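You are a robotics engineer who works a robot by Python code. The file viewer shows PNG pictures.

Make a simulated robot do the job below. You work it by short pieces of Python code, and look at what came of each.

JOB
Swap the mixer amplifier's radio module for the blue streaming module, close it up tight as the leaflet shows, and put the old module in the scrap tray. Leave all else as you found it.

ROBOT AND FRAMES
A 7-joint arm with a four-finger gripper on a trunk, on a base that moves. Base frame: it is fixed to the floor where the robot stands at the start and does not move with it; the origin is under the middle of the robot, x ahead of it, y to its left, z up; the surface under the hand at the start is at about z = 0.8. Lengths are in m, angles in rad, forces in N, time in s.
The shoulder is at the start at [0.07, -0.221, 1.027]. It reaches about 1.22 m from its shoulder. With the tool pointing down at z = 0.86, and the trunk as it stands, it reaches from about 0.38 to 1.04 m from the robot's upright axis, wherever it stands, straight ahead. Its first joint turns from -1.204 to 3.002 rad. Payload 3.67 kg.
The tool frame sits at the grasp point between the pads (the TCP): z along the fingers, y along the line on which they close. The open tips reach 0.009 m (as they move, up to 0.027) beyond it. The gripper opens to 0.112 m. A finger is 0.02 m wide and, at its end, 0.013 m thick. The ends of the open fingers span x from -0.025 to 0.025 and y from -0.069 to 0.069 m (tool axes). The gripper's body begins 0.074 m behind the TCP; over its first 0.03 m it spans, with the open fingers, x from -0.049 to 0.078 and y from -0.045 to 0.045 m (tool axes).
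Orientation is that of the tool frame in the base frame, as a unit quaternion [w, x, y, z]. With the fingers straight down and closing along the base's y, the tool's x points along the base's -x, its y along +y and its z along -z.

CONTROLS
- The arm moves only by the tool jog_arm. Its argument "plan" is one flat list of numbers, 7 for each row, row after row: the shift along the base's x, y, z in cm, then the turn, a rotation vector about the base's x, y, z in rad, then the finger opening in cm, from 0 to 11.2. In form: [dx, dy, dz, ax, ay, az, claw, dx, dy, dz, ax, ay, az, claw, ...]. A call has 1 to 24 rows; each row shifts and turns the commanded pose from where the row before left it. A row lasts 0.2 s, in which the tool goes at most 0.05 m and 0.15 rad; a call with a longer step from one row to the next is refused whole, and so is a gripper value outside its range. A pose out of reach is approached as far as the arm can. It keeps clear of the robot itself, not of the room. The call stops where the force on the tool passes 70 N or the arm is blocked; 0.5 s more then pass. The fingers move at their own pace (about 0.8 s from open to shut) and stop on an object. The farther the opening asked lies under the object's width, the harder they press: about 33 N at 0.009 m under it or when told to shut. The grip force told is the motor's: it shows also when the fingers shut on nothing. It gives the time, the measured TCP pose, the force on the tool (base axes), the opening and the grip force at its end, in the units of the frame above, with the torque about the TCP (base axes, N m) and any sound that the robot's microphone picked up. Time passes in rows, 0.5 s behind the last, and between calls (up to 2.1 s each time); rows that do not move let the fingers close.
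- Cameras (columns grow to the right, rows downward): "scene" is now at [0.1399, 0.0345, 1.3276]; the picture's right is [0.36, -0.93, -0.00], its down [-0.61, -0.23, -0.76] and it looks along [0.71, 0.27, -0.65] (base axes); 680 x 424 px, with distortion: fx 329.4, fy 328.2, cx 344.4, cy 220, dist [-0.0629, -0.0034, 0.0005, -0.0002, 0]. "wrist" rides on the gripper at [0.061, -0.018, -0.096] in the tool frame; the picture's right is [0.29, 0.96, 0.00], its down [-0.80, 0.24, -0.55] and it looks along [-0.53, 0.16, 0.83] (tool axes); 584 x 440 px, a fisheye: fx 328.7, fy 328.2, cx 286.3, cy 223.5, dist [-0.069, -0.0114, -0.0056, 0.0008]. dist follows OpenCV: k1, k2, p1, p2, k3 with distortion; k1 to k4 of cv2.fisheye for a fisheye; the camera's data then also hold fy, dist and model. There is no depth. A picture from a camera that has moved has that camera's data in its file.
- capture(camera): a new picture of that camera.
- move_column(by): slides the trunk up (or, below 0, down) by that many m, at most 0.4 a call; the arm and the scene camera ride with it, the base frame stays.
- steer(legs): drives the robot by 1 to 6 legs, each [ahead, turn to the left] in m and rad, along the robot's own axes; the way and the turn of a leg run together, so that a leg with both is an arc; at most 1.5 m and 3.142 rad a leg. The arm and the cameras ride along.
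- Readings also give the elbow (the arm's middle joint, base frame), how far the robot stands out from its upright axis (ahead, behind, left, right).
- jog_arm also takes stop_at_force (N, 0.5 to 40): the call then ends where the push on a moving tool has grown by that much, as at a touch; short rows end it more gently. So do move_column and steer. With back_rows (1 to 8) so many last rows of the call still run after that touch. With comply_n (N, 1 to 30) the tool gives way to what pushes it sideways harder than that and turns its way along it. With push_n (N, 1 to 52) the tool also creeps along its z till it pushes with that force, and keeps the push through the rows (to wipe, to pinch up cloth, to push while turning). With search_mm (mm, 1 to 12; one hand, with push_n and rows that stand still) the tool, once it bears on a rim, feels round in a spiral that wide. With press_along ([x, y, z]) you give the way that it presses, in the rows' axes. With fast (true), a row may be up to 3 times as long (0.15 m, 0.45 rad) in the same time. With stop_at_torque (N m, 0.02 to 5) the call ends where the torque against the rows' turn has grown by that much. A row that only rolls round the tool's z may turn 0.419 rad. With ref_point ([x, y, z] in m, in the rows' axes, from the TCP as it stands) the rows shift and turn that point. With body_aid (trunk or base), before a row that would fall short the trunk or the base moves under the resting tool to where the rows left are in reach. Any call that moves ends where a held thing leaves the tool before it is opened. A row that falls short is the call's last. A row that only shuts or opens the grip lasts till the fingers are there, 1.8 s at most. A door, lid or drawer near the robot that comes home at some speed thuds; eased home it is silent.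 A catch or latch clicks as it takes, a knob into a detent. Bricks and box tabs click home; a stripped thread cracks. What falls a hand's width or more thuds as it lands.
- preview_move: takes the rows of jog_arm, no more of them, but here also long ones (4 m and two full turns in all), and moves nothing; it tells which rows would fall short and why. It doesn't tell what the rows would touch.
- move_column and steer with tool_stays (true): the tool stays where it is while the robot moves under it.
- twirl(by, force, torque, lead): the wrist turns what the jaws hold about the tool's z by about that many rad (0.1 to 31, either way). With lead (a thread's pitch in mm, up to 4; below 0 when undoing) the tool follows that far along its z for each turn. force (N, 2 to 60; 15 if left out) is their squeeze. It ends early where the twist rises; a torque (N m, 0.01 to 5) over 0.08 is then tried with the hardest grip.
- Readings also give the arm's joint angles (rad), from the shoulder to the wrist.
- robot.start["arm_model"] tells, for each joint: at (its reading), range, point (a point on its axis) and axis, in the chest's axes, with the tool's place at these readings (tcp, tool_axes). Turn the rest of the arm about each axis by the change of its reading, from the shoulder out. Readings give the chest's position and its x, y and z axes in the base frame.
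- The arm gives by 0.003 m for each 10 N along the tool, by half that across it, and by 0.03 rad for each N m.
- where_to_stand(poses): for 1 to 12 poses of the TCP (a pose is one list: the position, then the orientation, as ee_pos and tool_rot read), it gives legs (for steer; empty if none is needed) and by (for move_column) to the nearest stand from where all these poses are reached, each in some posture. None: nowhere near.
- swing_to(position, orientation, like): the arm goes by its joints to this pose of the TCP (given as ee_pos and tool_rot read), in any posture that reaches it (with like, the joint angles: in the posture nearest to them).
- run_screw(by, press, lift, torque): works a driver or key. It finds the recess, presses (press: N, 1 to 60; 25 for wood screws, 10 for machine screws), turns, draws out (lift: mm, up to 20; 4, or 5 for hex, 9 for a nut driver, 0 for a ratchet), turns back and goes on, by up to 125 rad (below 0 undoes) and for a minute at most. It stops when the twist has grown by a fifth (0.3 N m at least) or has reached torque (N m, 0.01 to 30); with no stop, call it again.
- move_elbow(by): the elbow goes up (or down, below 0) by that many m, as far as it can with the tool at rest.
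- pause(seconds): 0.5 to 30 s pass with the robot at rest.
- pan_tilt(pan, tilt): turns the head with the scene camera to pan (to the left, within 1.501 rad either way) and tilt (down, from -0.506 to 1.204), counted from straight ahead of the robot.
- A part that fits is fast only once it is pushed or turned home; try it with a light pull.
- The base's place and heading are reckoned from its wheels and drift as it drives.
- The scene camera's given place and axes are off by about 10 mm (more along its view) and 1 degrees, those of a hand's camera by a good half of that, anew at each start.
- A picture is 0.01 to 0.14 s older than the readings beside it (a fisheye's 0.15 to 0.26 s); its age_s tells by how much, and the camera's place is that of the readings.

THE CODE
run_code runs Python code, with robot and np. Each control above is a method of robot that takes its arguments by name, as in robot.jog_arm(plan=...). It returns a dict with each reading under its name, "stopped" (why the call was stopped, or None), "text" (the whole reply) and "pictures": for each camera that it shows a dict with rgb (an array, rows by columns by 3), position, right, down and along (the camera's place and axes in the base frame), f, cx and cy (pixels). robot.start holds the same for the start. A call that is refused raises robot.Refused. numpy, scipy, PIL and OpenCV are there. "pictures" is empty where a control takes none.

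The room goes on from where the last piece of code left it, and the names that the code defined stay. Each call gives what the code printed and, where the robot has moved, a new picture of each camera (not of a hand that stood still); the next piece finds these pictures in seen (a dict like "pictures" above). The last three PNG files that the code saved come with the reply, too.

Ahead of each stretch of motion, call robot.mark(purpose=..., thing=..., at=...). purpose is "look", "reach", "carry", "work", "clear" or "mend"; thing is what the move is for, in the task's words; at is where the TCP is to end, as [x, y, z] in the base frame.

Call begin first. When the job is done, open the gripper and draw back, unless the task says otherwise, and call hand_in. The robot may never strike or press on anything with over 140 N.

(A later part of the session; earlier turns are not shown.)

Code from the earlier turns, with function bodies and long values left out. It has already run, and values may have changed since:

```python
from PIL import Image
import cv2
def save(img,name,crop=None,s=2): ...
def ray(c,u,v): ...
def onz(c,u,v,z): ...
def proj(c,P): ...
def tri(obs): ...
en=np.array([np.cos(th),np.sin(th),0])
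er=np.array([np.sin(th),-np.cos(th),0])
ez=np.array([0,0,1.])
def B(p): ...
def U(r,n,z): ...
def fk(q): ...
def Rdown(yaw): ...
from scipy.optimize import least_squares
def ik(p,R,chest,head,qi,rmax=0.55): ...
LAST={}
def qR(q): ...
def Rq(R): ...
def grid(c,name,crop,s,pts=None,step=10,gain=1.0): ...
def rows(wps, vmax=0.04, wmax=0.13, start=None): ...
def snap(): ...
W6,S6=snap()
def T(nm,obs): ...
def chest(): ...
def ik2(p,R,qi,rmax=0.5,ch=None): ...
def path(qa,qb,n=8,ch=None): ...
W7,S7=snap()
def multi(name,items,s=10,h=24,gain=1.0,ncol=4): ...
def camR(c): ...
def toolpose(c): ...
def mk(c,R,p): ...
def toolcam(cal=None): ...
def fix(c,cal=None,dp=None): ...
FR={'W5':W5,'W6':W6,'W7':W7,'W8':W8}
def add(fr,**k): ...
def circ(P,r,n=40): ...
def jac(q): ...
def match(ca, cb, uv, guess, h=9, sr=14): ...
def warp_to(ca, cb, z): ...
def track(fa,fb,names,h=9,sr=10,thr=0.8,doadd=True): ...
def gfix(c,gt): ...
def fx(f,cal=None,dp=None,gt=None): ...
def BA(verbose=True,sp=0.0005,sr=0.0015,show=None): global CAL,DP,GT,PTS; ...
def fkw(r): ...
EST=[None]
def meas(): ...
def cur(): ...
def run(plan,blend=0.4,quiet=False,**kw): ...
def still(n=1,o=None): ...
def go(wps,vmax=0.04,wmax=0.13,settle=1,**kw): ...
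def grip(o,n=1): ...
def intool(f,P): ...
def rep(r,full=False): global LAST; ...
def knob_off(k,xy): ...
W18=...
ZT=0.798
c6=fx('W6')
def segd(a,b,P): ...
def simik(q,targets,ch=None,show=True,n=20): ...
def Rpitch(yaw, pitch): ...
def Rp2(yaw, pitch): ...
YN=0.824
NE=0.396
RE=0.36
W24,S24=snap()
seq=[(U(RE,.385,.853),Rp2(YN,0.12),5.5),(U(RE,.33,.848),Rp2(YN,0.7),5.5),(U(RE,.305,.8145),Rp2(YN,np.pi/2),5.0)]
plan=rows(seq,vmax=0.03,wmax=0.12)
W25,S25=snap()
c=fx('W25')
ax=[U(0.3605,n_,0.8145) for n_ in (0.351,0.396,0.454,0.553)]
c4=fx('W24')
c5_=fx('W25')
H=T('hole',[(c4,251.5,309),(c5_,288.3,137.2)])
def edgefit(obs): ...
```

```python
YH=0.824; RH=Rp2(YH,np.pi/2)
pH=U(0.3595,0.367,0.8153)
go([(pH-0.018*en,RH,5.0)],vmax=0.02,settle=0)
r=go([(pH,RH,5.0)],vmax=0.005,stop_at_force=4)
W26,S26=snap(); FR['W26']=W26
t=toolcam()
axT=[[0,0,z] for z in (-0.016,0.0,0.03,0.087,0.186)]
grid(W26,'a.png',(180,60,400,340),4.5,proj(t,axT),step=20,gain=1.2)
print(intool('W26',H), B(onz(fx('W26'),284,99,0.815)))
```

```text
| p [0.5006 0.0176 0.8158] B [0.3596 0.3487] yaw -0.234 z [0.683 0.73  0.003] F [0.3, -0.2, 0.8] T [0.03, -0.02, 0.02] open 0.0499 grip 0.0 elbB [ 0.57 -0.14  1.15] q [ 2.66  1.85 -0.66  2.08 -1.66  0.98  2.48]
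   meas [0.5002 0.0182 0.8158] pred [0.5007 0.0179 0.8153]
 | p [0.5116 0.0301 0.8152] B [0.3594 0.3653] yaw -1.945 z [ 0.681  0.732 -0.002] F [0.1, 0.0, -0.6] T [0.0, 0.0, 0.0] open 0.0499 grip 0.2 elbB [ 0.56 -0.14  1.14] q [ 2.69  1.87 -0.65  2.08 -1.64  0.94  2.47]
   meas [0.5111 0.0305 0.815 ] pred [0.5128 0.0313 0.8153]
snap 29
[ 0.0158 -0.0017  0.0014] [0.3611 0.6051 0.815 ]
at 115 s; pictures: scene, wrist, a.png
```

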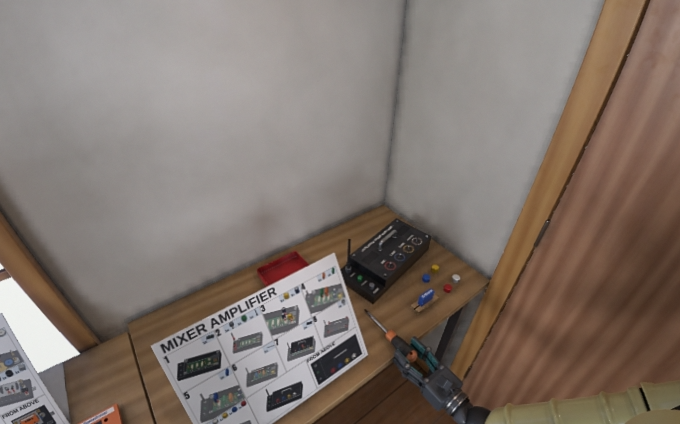

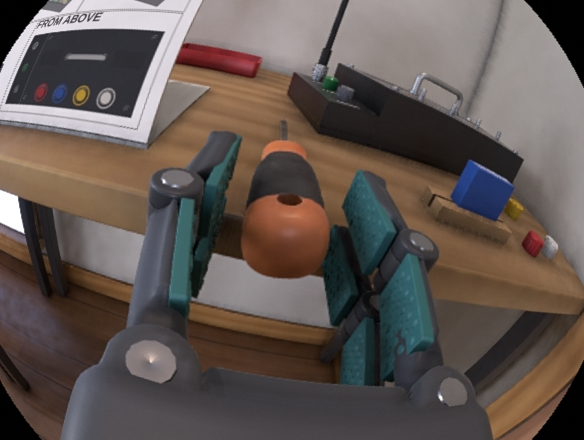

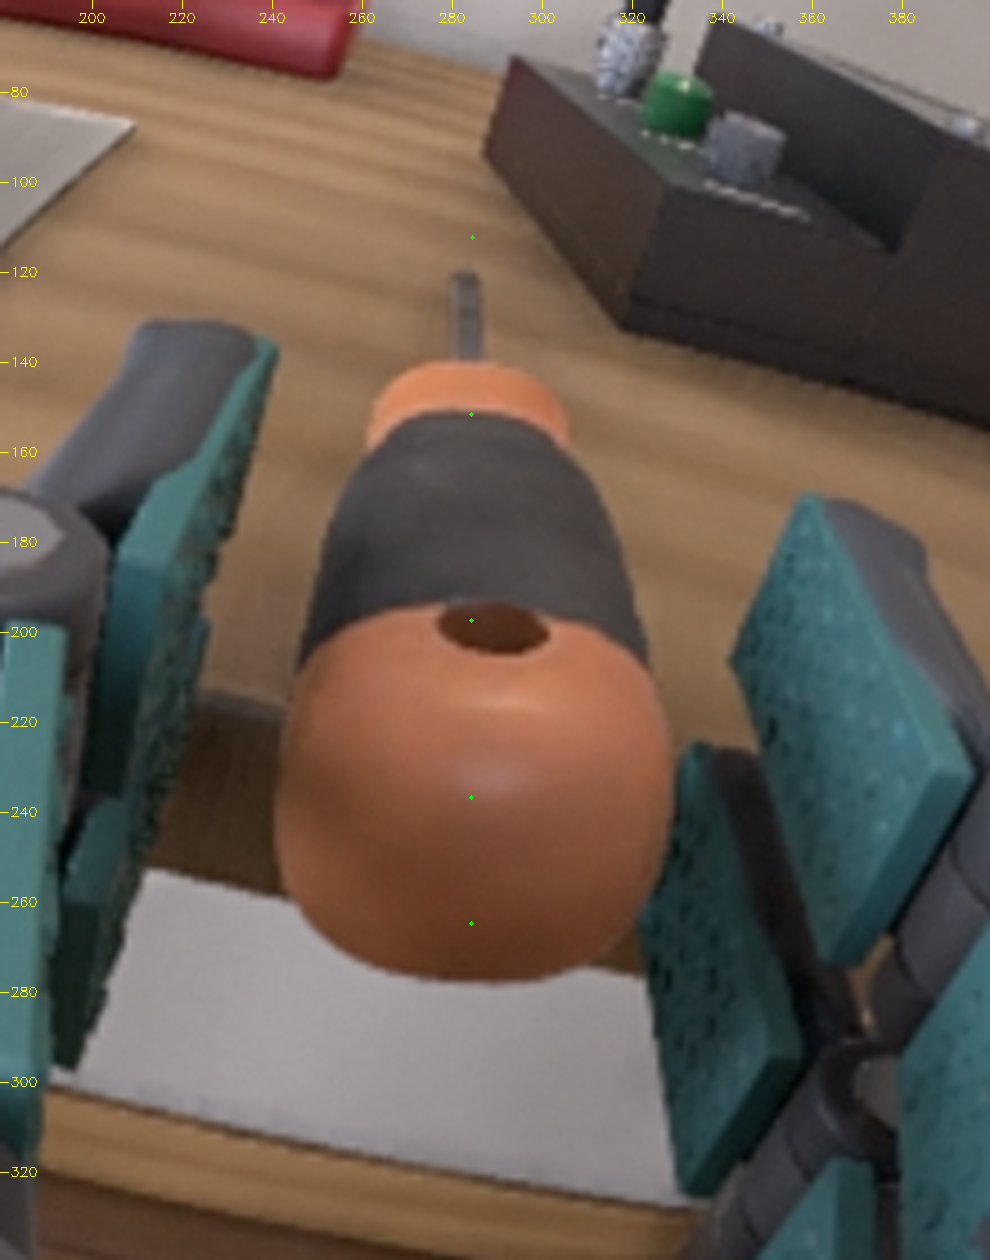

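```python
def onn(c,u,v,n):
    d=ray(c,u,v); t=(n-c['position']@en)/(d@en); return c['position']+t*d
multi('a.png',[(W25,284,99),(W26,283.3,119.5),(W25,285,110),(W26,284,140),(S25,365,310.5),(W26,289,199),(W26,286,278),(W25,288,193.5)],s=11,h=28,gain=1.2)
for f,uv in (('W25',(284,99)),('W26',(283.3,119.5))):
    print(f,[B(onn(fx(f),*uv,n_)) for n_ in (0.539,0.545,0.553)])
for f,uv in (('W25',(285,110)),('W26',(284,140))):
    print(f,'collar top',[B(onn(fx(f),*uv,n_)) for n_ in (0.445,0.45)])
print('hole',B(onn(fx('W26'),289,199,0.3668)),B(onn(fx('W25'),288.3,137.2,0.3668)))
T('hole',[(c4,251.5,309),(c5_,288.3,137.2),(fx('W26'),289,199)])
print('butt bottom',[B(onn(fx('W26'),286,278,n_)) for n_ in (0.356,0.36,0.364)])
# shaft at the original place: two side views
def shaftfit(obs,n0,r0):
    def f(x):
        o=[]
        for c,u,v in obs:
            d=ray(c,u,v); w=U(x[0],n0,x[1])-c['position']; L=en+x[2]*er+x[3]*ez; nrm=np.cross(d,L); o.append(w@nrm/np.linalg.norm(nrm)*1000)
        return o
    s=least_squares(f,[r0,0.815,0.1,0]); print('shaft r,z,dr,dz',s.x,np.round(s.fun,1))
shaftfit([(c6,273.6,156),(c6,288.7,202.3),(fx('W19'),273.3,79),(fx('W19'),293.2,15),(fx('W20'),304.5,94),(fx('W20'),339.2,0.7)],0.78,0.106)
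```

```text
W25 [array([0.3611, 0.539 , 0.8162]), array([0.3616, 0.545 , 0.815 ]), array([0.3622, 0.553 , 0.8135])]
W26 [array([0.361 , 0.539 , 0.8106]), array([0.3615, 0.545 , 0.809 ]), array([0.3623, 0.553 , 0.8068])]
W25 collar top [array([0.3574, 0.445 , 0.8265]), array([0.3578, 0.45  , 0.8253])]
W26 collar top [array([0.3563, 0.445 , 0.8242]), array([0.3569, 0.45  , 0.8225])]
hole [0.3554 0.3668 0.83  ] [0.3565 0.3668 0.8306]
hole [0.51   0.0333 0.8304] B [0.3561 0.3666 0.8304] [array([-0.9, -0.3]), array([-0.8,  0.2]), array([ 2.4, -0.2])]
butt bottom [array([0.3622, 0.356 , 0.803 ]), array([0.3634, 0.36  , 0.7994]), array([0.3645, 0.364 , 0.7957])]
shaft r,z,dr,dz [0.1055 0.8267 0.1884 0.0047] [-0.   0.2 -0.   0.   0.1 -0.2]
at 115 s; pictures: a.png
```

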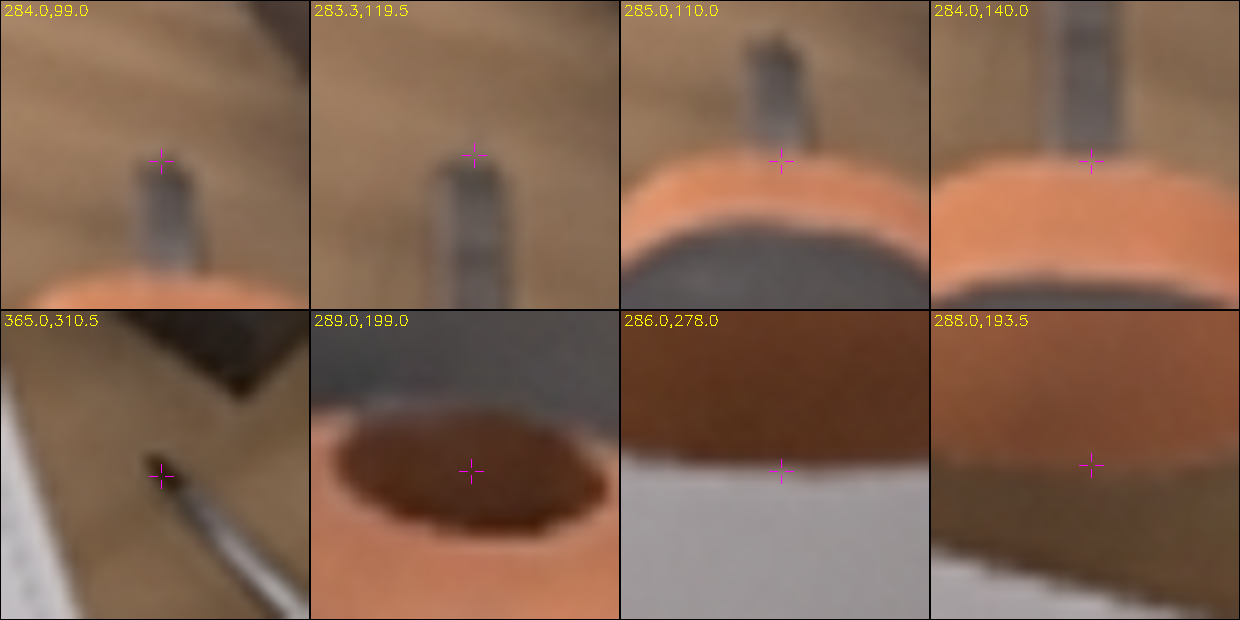

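```python
nm=['cBL0','cBL','cFR','m1','m4','FL','h1','BL']
it=[]
for f in ('W25','W26'):
    pp=proj(fx(f),[PTS[n] for n in nm]); it+=[(FR[f],*p) for p in pp]
multi('a.png',it,s=11,h=28,gain=1.4)
for f in ('W24','W25','W26'): p,R=toolpose(FR[f]); print(f,B(p),B(FR[f]['p']),R[:,2],FR[f]['R'][:,2],FR[f]['age_s'])
```

```text
W24 [0.3602 0.4075 0.8281] [0.3597 0.4078 0.8283] [-0.0026  0.0016 -1.    ] [-0.0026  0.001  -1.    ] 0.217
W25 [0.3585 0.303  0.8132] [0.3589 0.3022 0.8136] [0.6817 0.7316 0.0056] [0.6829 0.7305 0.0048] 0.219
W26 [0.3581 0.3653 0.8148] [0.3594 0.3653 0.8152] [ 0.682   0.7313 -0.0031] [ 0.681   0.7323 -0.0019] 0.207
at 115 s; pictures: a.png
```

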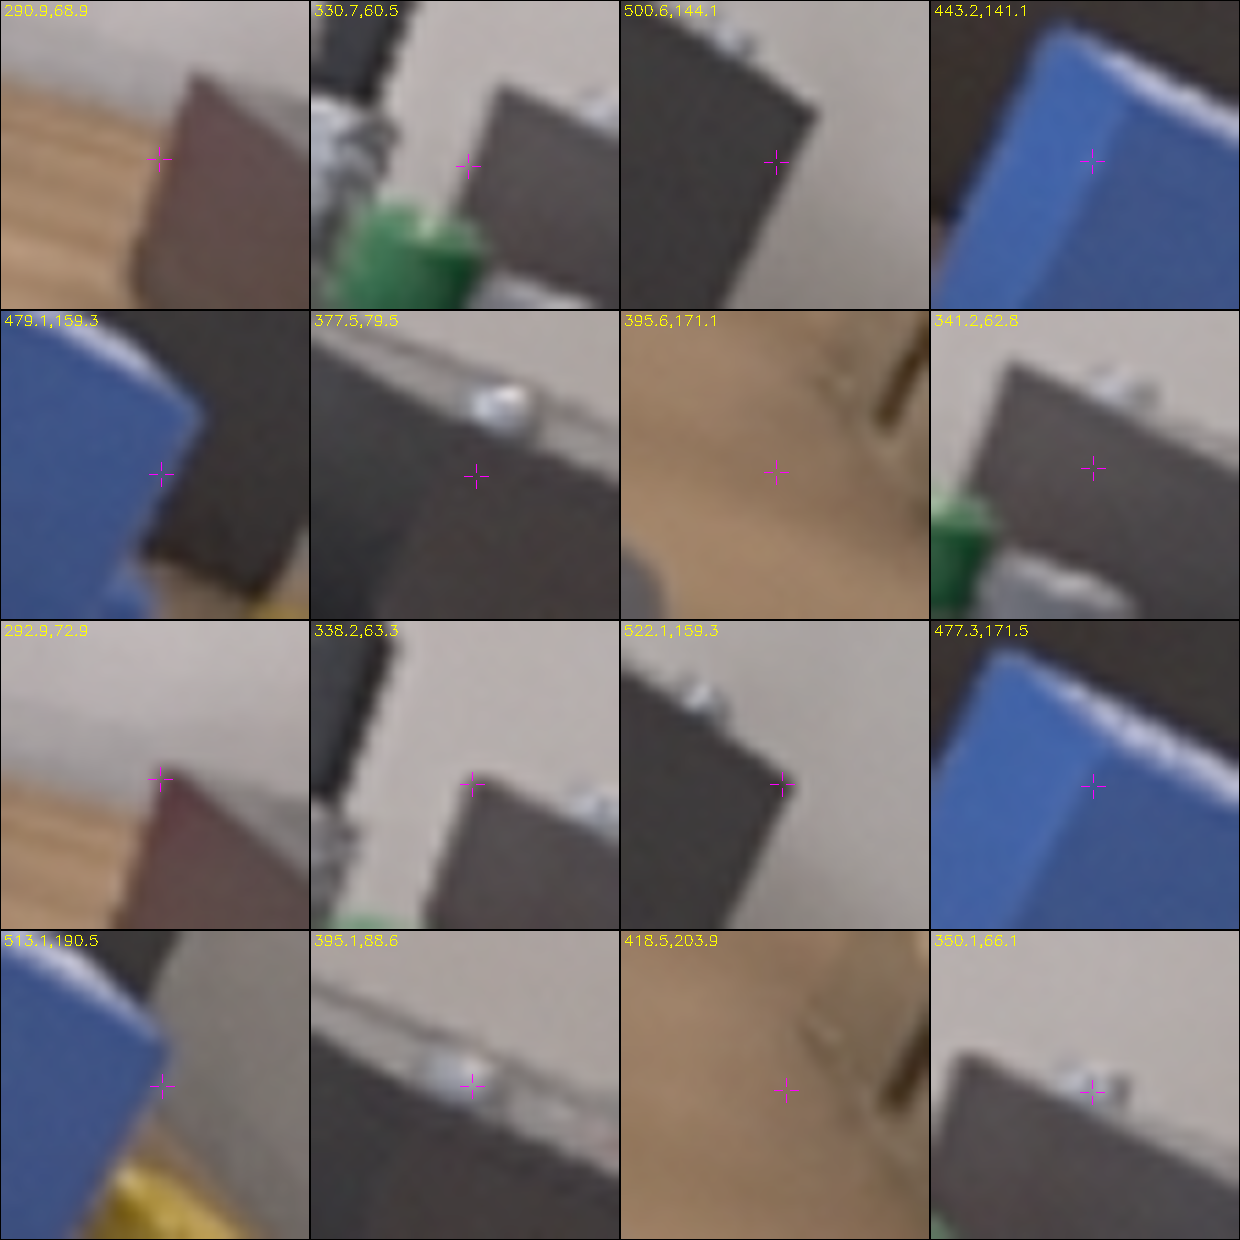

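```python
RH=Rp2(YH,np.pi/2-0.037); pH=U(0.3592,0.3668,0.8145)
EST[0]=(0.5*(toolpose(seen['wrist'])[0]+np.array(LAST['ee_pos'])),meas()[1])
go([(pH,RH,5.0)],vmax=0.005,settle=0)
r=grip(0.0)
EDGE_H=meas(); print(EDGE_H)
```

```text
| p [0.5128 0.0327 0.8154] B [0.3586 0.3681] yaw -2.355 z [ 0.676  0.736 -0.035] F [-0.5, -0.5, -1.0] T [-0.02, -0.01, -0.01] open 0.0499 grip 0.0 elbB [ 0.57 -0.14  1.15] q [ 2.69  1.86 -0.65  2.09 -1.61  0.91  2.46]
   meas [0.5127 0.0316 0.8152] pred [0.5124 0.0313 0.8145]
 | p [0.5129 0.0323 0.8156] B [0.3589 0.3678] yaw -2.419 z [ 0.677  0.735 -0.037] F [-0.3, 0.9, 1.3] T [-0.02, 0.06, 0.03] open 0.0323 grip 32.7 elbB [ 0.57 -0.14  1.15] q [ 2.69  1.85 -0.65  2.09 -1.6   0.91  2.46]
    ['mean force: [-0.19, -0.73, 0.11]']
   meas [0.5132 0.0314 0.8151] pred [0.5125 0.0314 0.8148]
(array([0.5132, 0.0314, 0.8151]), array([[ 0.0286,  0.7362,  0.6761],
       [ 0.0241, -0.6767,  0.7359],
       [ 0.9993, -0.0048, -0.0371]]))
at 117 s; pictures: scene, wrist
```

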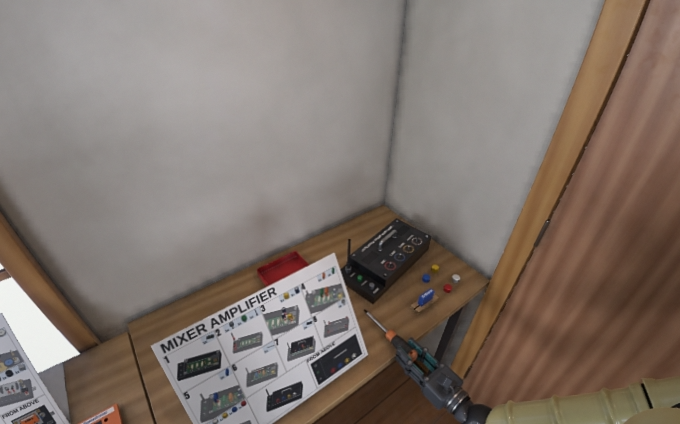

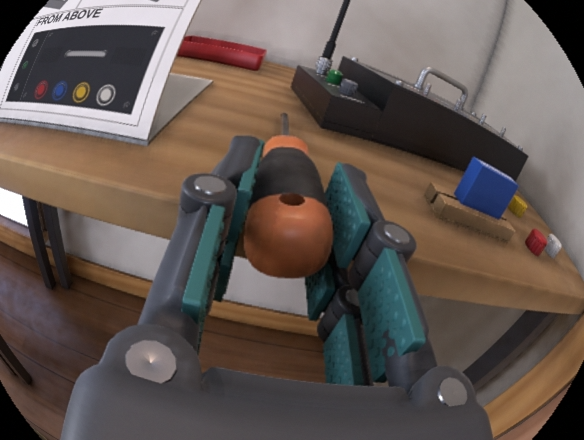

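```python
W27,S27=snap(); FR['W27']=W27
grid(W18,'a.png',(20,140,480,380),3,step=20,gain=1.2)
grid(W27,'b.png',(380,0,584,330),4,step=20,gain=1.2)
a=cv2.resize(S7['rgb'][0:170,300:440],None,fx=5,fy=5,interpolation=cv2.INTER_CUBIC); b=cv2.resize(S6['rgb'][60:230,20:160],None,fx=5,fy=5,interpolation=cv2.INTER_CUBIC)
Image.fromarray((255*(np.hstack([a,b])/255)**0.7).astype(np.uint8)).save('c.png')
```

```text
snap 30
at 117 s; pictures: a.png, b.png, c.png
```

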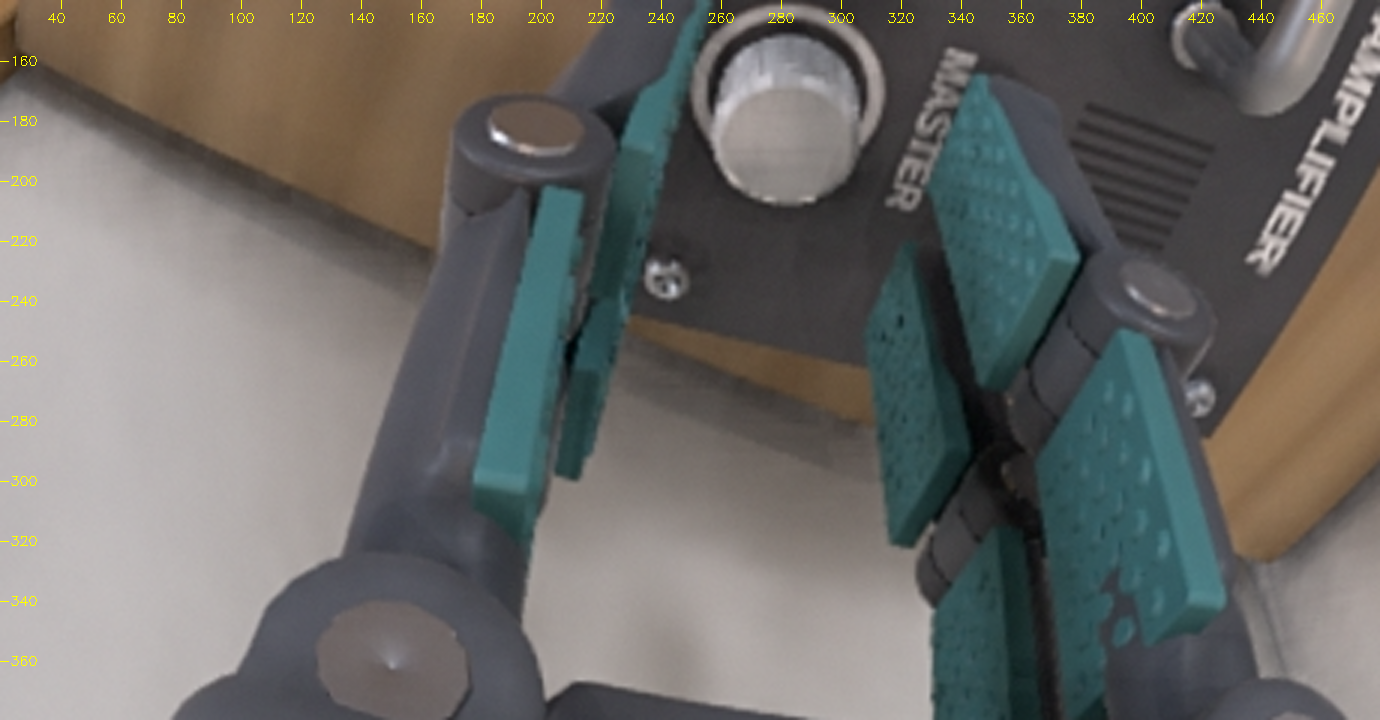

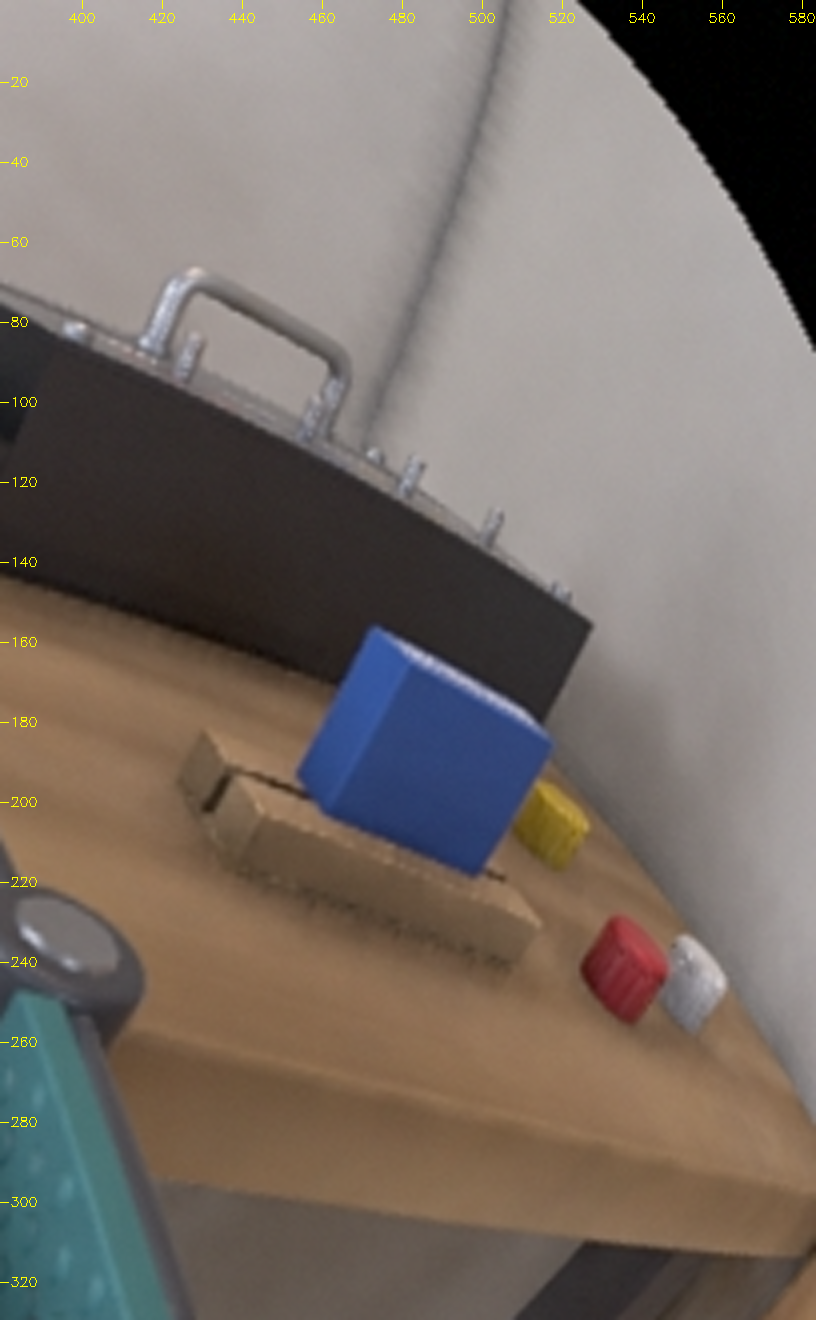

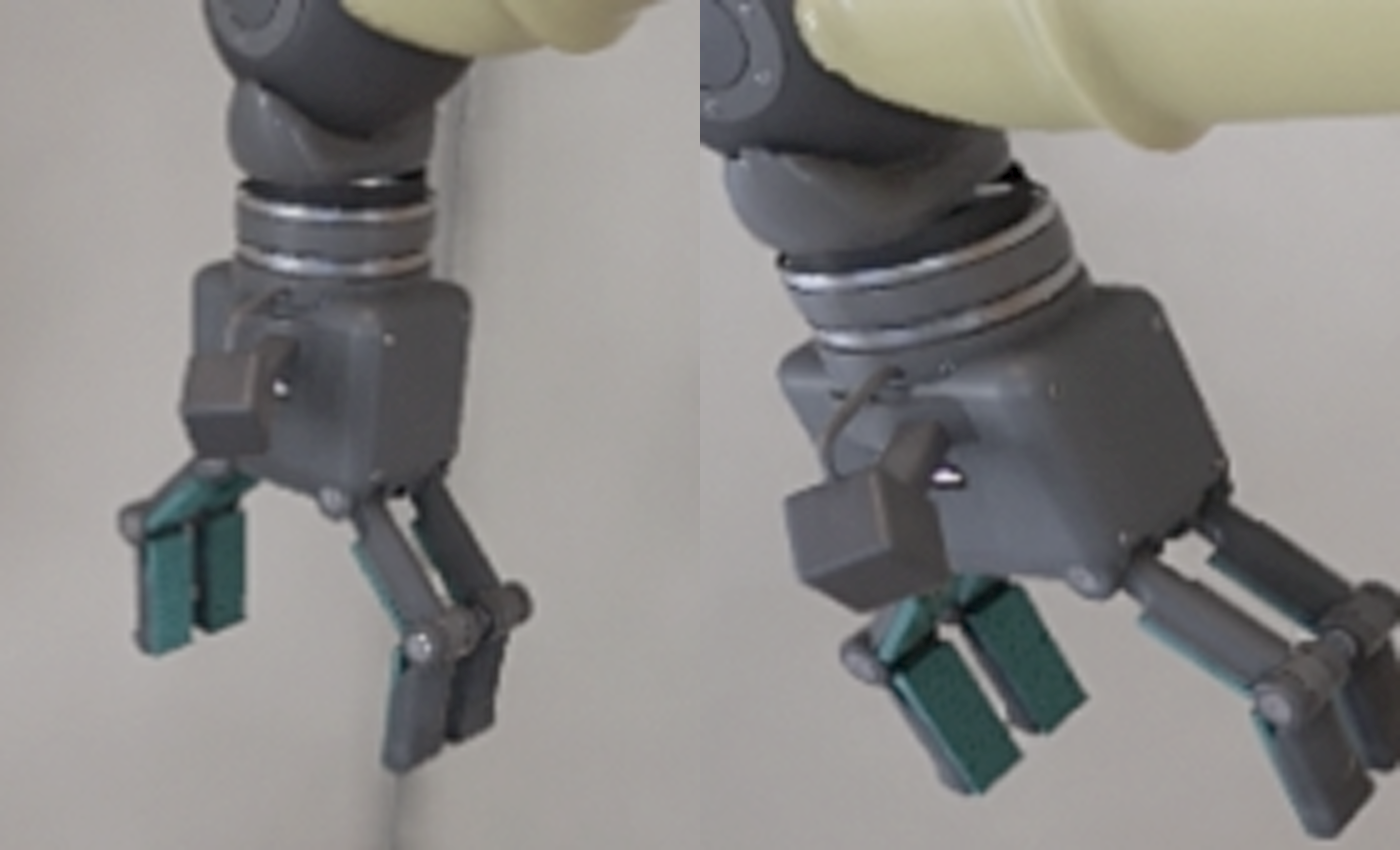

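```python
grid(W7,'a.png',(300,260,400,390),6,step=10,gain=1.0)
def vline(obs):
    A=[];b=[]
    for c,u,v in obs:
        d=ray(c,u,v); nrm=np.array([-d[1],d[0]]); nrm/=np.linalg.norm(nrm); A.append(nrm); b.append(nrm@c['position'][:2])
    x=np.linalg.lstsq(np.array(A),np.array(b),rcond=None)[0]; print(B([*x,0]),np.round((np.array(A)@x-b)*1000,1))
c=fx('W27')
vline([(c,472.5,100),(c,489.5,57),(c,506.5,3),(fx('W18'),444,340),(fx('W18'),448,360)])
vline([(c,472.5,100),(c,489.5,57),(c,506.5,3),(fx('W7'),342,295),(fx('W7'),350,345)])
c=fx('W18'); print([B(onz(c,u,v,ZT)) for u,v in ((27,163),(100,196),(163,226),(232,247),(308,282),(435,326))])
print(B(PTS['FR']),B(PTS['BR']))
t=toolcam(); grid(W27,'b.png',(240,90,340,190),9,proj(t,[[0,0,z] for z in (0.17,0.18,0.186)]),step=10,gain=1.2)
```

```text
[0.7549 0.8737 0.    ] [-2.7 -1.3  3.4 -1.2  1.9]
[0.7962 0.9341 0.    ] [-2.7 -1.2  4.  -0.5  0.4]
[array([0.7756, 0.4007, 0.798 ]), array([0.7722, 0.5031, 0.798 ]), array([0.7743, 0.5706, 0.798 ]), array([0.7665, 0.6349, 0.798 ]), array([0.7732, 0.7152, 0.798 ]), array([0.776 , 0.9026, 0.798 ])]
[0.6985 0.6242 0.8682] [0.6758 0.7458 0.8684]
at 117 s; pictures: a.png, b.png
```

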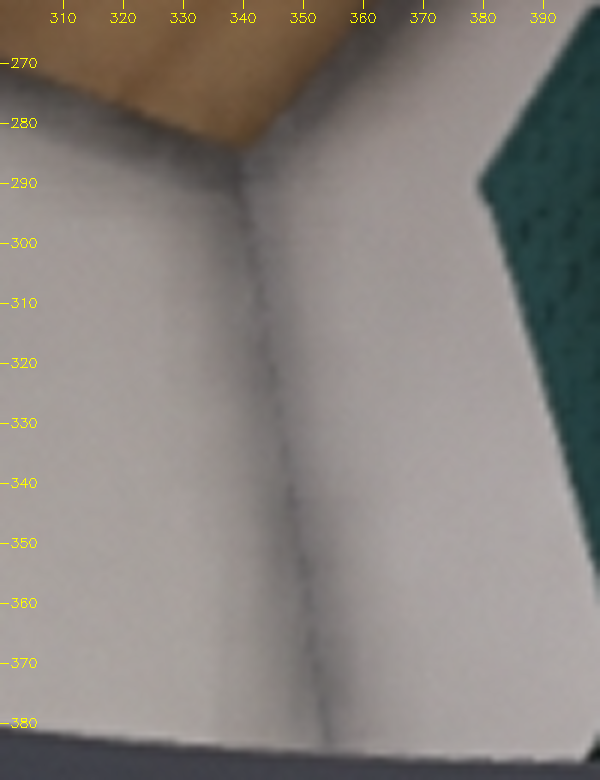

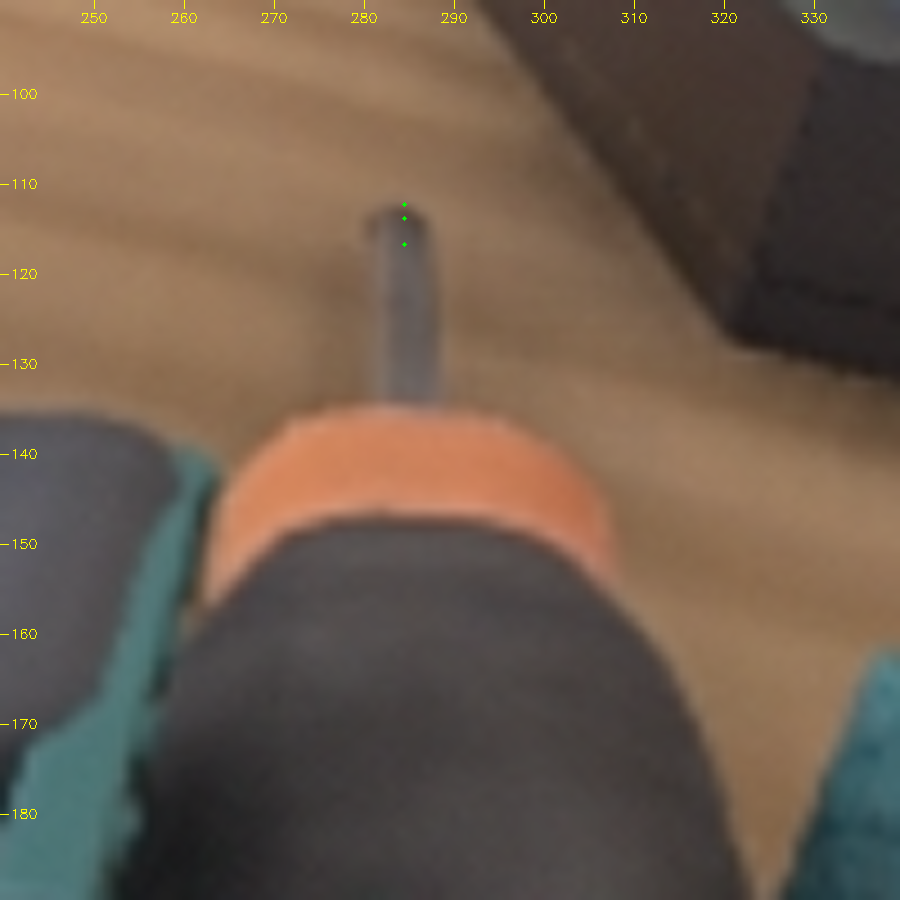

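```python
LT=0.186
pFL=np.array([*PTS['FL'][:2],0.869+LT+0.028])
seq=[(U(.36,.368,.85),Rp2(YN,np.pi/2-0.037),0,0.015),(U(.37,.37,.93),Rp2(YN,1.3),0),(U(.41,.44,1.07),Rp2(YN+0.1,0.65),0),(U(.455,.56,1.11),Rp2(YN+0.4,0.05),0),(pFL,Rdown(-1.75),0,0.015)]
q=simik(LAST['joint angles'],seq)
for s in seq: print(B(s[0]+LT*s[1][:,2]))
plan=rows(seq,vmax=0.04,wmax=0.12)
print(len(plan),robot.preview_move(plan=[float(x) for r_ in plan[:24] for x in r_])['text'])
```

```text
[ 2.66  1.78 -0.62  2.16 -1.53  0.95  2.42] elb [ 0.58 -0.13  1.19] maxr 0.58 fore 0.308 hand 0.095 lim 0.28 j6 0.91
[ 2.64  1.42 -0.61  2.38 -1.14  0.97  2.35] elb [ 0.62 -0.04  1.35] maxr 0.62 fore 0.312 hand 0.106 lim 0.13 j6 0.95
[ 2.83  0.7  -0.43  2.39 -0.53  0.25  2.59] elb [0.47 0.09 1.67] maxr 0.62 fore 0.354 hand 0.138 lim 0.05 j6 0.25
[ 2.59  0.46 -0.12  1.91 -0.49 -0.62  2.56] elb [0.39 0.24 1.69] maxr 0.47 fore 0.327 hand 0.169 lim 0.14 j6 0.01
[ 2.5   0.47 -0.07  1.84 -0.55 -0.66  2.45] elb [0.4  0.27 1.66] maxr 0.40 fore 0.304 hand 0.181 lim 0.38 j6 0.62
[0.3622 0.5539 0.8431]
[0.3722 0.5492 0.8802]
[0.4001 0.5521 0.9219]
[0.4515 0.5686 0.9242]
[0.4606 0.5802 0.897 ]
21 every row is in reach
at 117 s; pictures: scene, wrist
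```

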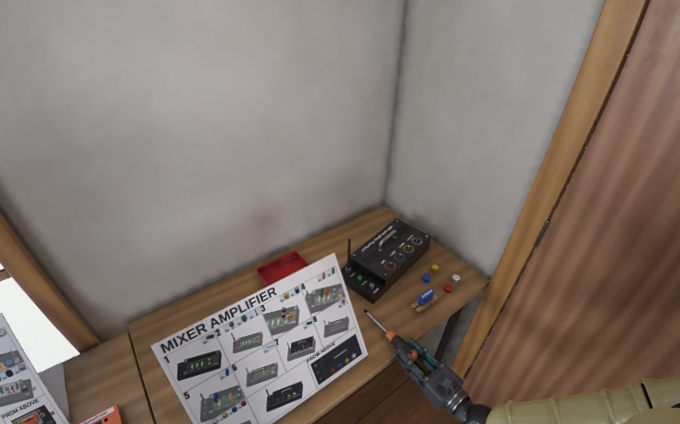

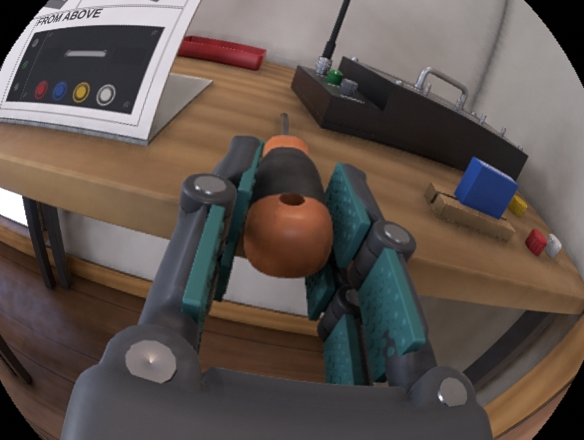

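```python
robot.mark(purpose="reach", thing="front left lid screw", at=list(pFL))
r=run(plan+still(2,0))
print(r['text'])
```

```text
| p [0.7309 0.1222 1.0813] B [0.4604 0.5807] yaw -1.749 z [ 0.001 -0.002 -1.   ] F [0.0, -0.3, -0.4] T [-0.04, -0.01, 0.01] open 0.0323 grip 32.8 elbB [0.39 0.27 1.67] q [ 2.5   0.44 -0.09  1.84 -0.5  -0.65  2.41]
    ['mean force: [-0.06, -0.01, -1.26]']
   meas [0.7309 0.1226 1.0826] pred [0.7307 0.1217 1.083 ]
clock: 121.7
ee_pos: [0.7309, 0.1222, 1.0813]
tool_rot: [0.001, 0.767, 0.641, 0.0]
wrist_force: [0.0, -0.3, -0.4]
mean force: [-0.06, -0.01, -1.26]
torque: [-0.04, -0.01, 0.01]
opening: 0.0323
grasp_force: 32.8
joint angles: [2.499, 0.44, -0.089, 1.84, -0.496, -0.648, 2.414]
elbow: [0.4702, -0.0588, 1.6672]
joints allow a turn about the tool's z of: [1.745, -5.934]
trunk travel left (down, up): [-0.762, 0.078]
robot x, y, heading: [-0.0951, 0.0894, 0.606]
stands out: [0.755, 0.28, 0.3, 0.525]
chest position: [-0.0941, 0.0913, 1.3127]
chest axes: [[0.8233, 0.5676, -0.0002], [-0.5676, 0.8233, 0.0002], [0.0003, 0.0, 1.0]]
head pan, tilt: [-0.421, 0.679]
at 122 s; pictures: scene, wrist
```

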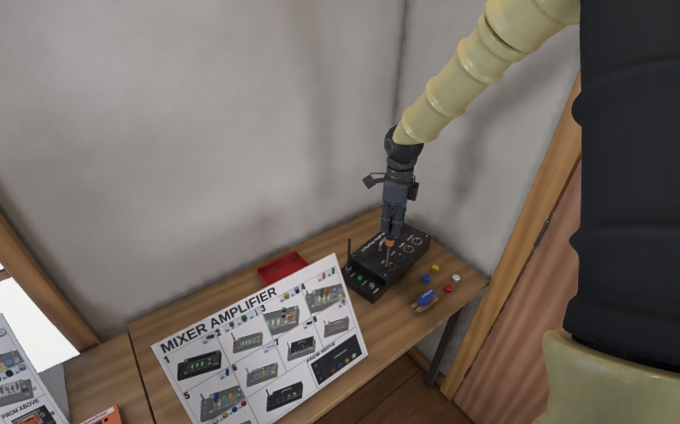

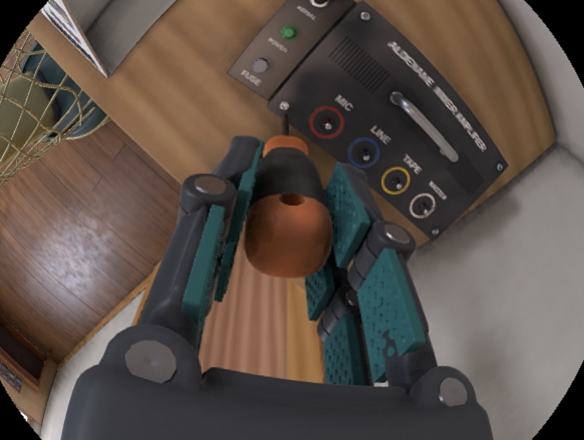

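```python
W28,S28=snap(); FR['W28']=W28
grid(W28,'a.png',(260,85,310,145),16,proj(toolcam(),[[0,0,z] for z in (0.17,0.186)]+[]).tolist()+proj(fx('W28'),[PTS['FL']]).tolist(),step=5,gain=1.6)
it=[];lab=[]
for f,nm in (('W28',['FL','BL','FR','BR','cBL','cFR']),('W16',['BL','FR','cBL','cFR']),('W17',['BL','FR']),('W18',['FR','BR']),('W19',['cBL0','BL'])):
    pp=proj(fx(f),[PTS[n] for n in nm]); it+=[(FR[f],*p) for p in pp]; lab+=[(f,n) for n in nm]
multi('b.png',it,s=12,h=26,gain=1.3); print(lab)
grid(S28,'c.png',(350,160,440,290),8,step=10,gain=1.4)
```

```text
snap 31
[('W28', 'FL'), ('W28', 'BL'), ('W28', 'FR'), ('W28', 'BR'), ('W28', 'cBL'), ('W28', 'cFR'), ('W16', 'BL'), ('W16', 'FR'), ('W16', 'cBL'), ('W16', 'cFR'), ('W17', 'BL'), ('W17', 'FR'), ('W18', 'FR'), ('W18', 'BR'), ('W19', 'cBL0'), ('W19', 'BL')]
at 122 s; pictures: a.png, b.png, c.png
```

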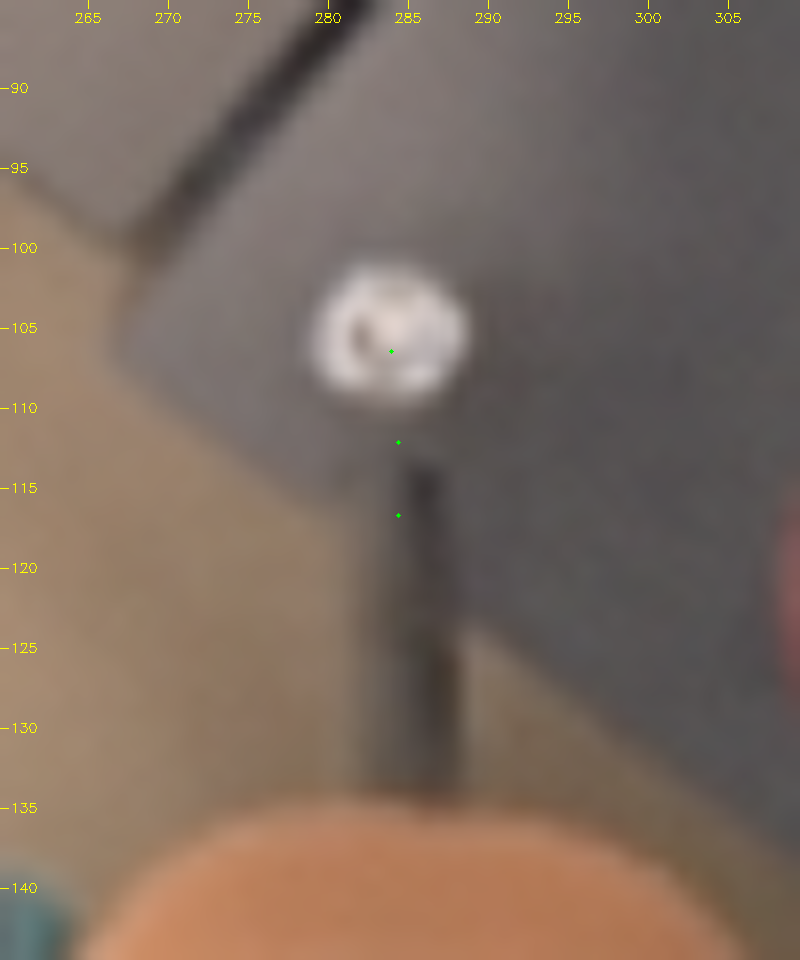

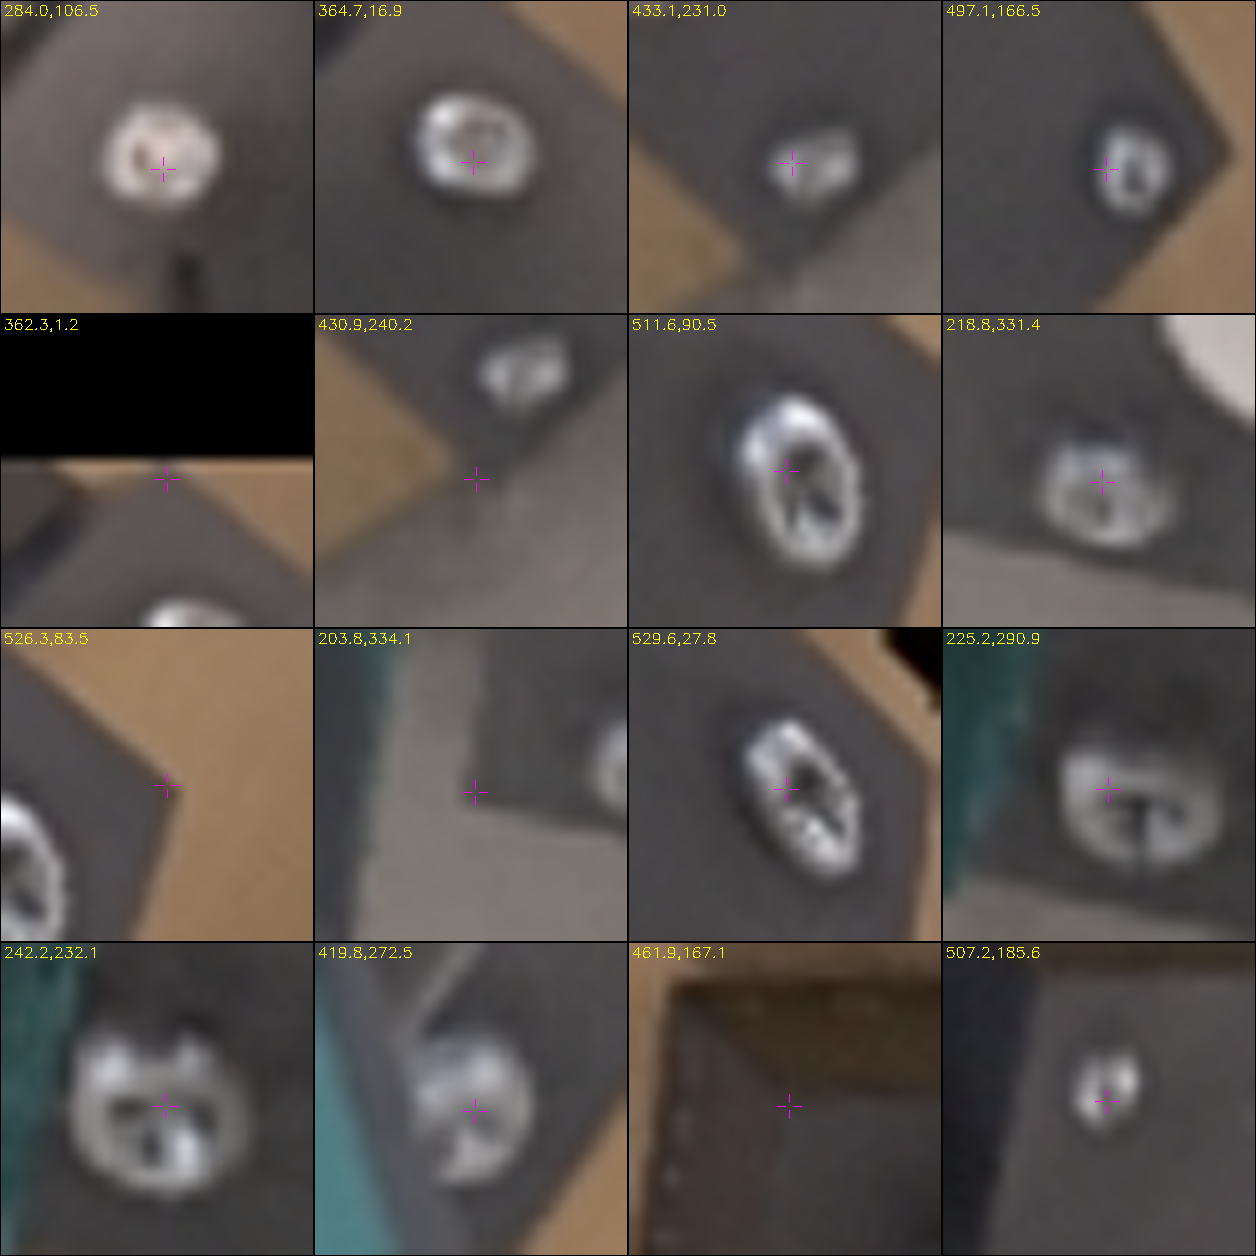

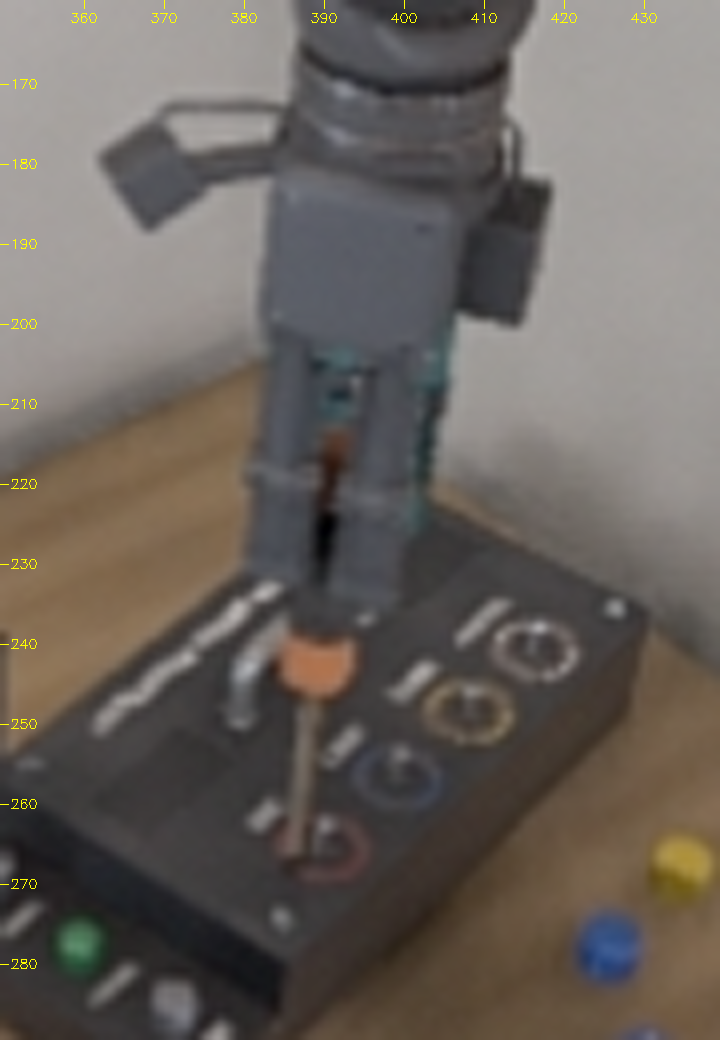

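```python
add('W28',FL=(283.9,105.4),BL=(365,15.5),FR=(435,231),BR=(499.5,166.7))
add('W16',BL=(512.8,91.5),FR=(219.2,332.3),cBL=(527.6,83.6),cFR=(202.8,335),blue=(283.8,184.5),yel=(259.3,263.7))
add('W17',BL=(531,28.8),FR=(228,291.8),yel=(282.2,186.7),white=(257.3,265))
add('W18',FR=(241.8,232.6),BR=(419.5,272.3),white=(281.8,186.3))
add('W19',cBL0=(460.8,166.5),BL=(507.2,184.6))
add('W26',cBL0=(293.4,71.7),cBL=(338.2,62.2),cFR=(523.4,159.6),m1=(478.3,168),m4=(513.9,187.1))
BA(show=['FL','BL','FR','BR','red','blue','yel','white','cBL','cFR','m1','m4'],sp=0.0008,sr=0.002)
print('FL in tool',intool('W28',PTS['FL']))
t=toolcam(); print('tip',onz(t,285,112.8,0.186))
```

```text
cal [-0.0034 -0.0032  0.0013  0.0094 -0.0023 -0.0041] sd [0.0019 0.0022 0.0017 0.0005 0.0003 0.0011] gt [ 0.0004 -0.0004 -0.0114  0.0001 -0.0099  0.    ] z [0.0259 0.0087]
rms {'W10': 0.27, 'W11': 0.11, 'W16': 0.24, 'W17': 0.21, 'W18': 0.12, 'W19': 0.32, 'W26': 0.15, 'W28': 0.33, 'W7': 0.26, 'W8': 0.25, 'W9': 0.21} fing max 1.3
BL [0.7956 0.2283 0.8685] B [0.4372 0.7028 0.8685] sd [0.5 0.6 1. ]
BR [1.003  0.1005 0.8689] B [0.6768 0.747  0.8689] sd [1.2 0.6 1.2]
FL [0.7304 0.122  0.8686] B [0.4602 0.5802 0.8686] sd [0.5 0.4 1.2]
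FR [ 0.9384 -0.0056  0.8685] B [0.7    0.625  0.8685] sd [1.  0.7 1.1]
blue [0.8189 0.0819 0.8837] B [0.5526 0.6098 0.8837] sd [0.7 0.5 1.2]
cBL [0.7915 0.2456 0.8663] B [0.4226 0.7129 0.8663] sd [0.6 0.7 1. ]
cFR [ 0.9426 -0.0226  0.8659] B [0.7145 0.6151 0.8659] sd [1.1 0.8 1. ]
m1 [0.6757 0.0041 0.8482] B [0.4986 0.4561 0.8482] sd [0.7 0.7 0.8]
m4 [ 0.7119 -0.0286  0.8485] B [0.5474 0.4561 0.8485] sd [0.6 0.8 0.8]
red [0.775  0.1093 0.8836] B [0.5017 0.6007 0.8836] sd [0.6 0.4 1.3]
white [0.9076 0.0276 0.8839] B [0.6549 0.629  0.8839] sd [0.8 0.6 1.1]
yel [0.8632 0.0549 0.884 ] B [0.6036 0.6194 0.884 ] sd [0.8 0.5 1.2]
FL in tool [-0.0011 -0.0005  0.2146]
tip [-0.0009  0.0004  0.186 ]
at 122 s; pictures: none, as the robot has not moved
```

```python
TIP=np.array([-0.0009,0.0004,0.186])
def over(k,R,h=0.006): return np.array([*PTS[k][:2],0.8695+h])-R@TIP
R=Rdown(-1.75)
go([(over('FL',R),R,0)],vmax=0.01,settle=2)
W29,S29=snap(); FR['W29']=W29
grid(W29,'a.png',(260,85,310,145),14,proj(toolcam(),[TIP]).tolist()+proj(fx('W29'),[PTS['FL']]).tolist(),step=5,gain=1.6)
```

```text
| p [0.7311 0.1222 1.0617] B [0.4605 0.5808] yaw -1.749 z [ 0.002  0.001 -1.   ] F [-0.5, 0.7, -0.8] T [0.04, -0.01, -0.01] open 0.0323 grip 32.1 elbB [0.39 0.29 1.66] q [ 2.46  0.44 -0.09  1.84 -0.49 -0.61  2.41]
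    ['mean force: [0.12, -0.37, -1.03]']
   meas [0.7316 0.1226 1.0614] pred [0.7302 0.1229 1.0615]
snap 32
at 123 s; pictures: scene, wrist, a.png
```

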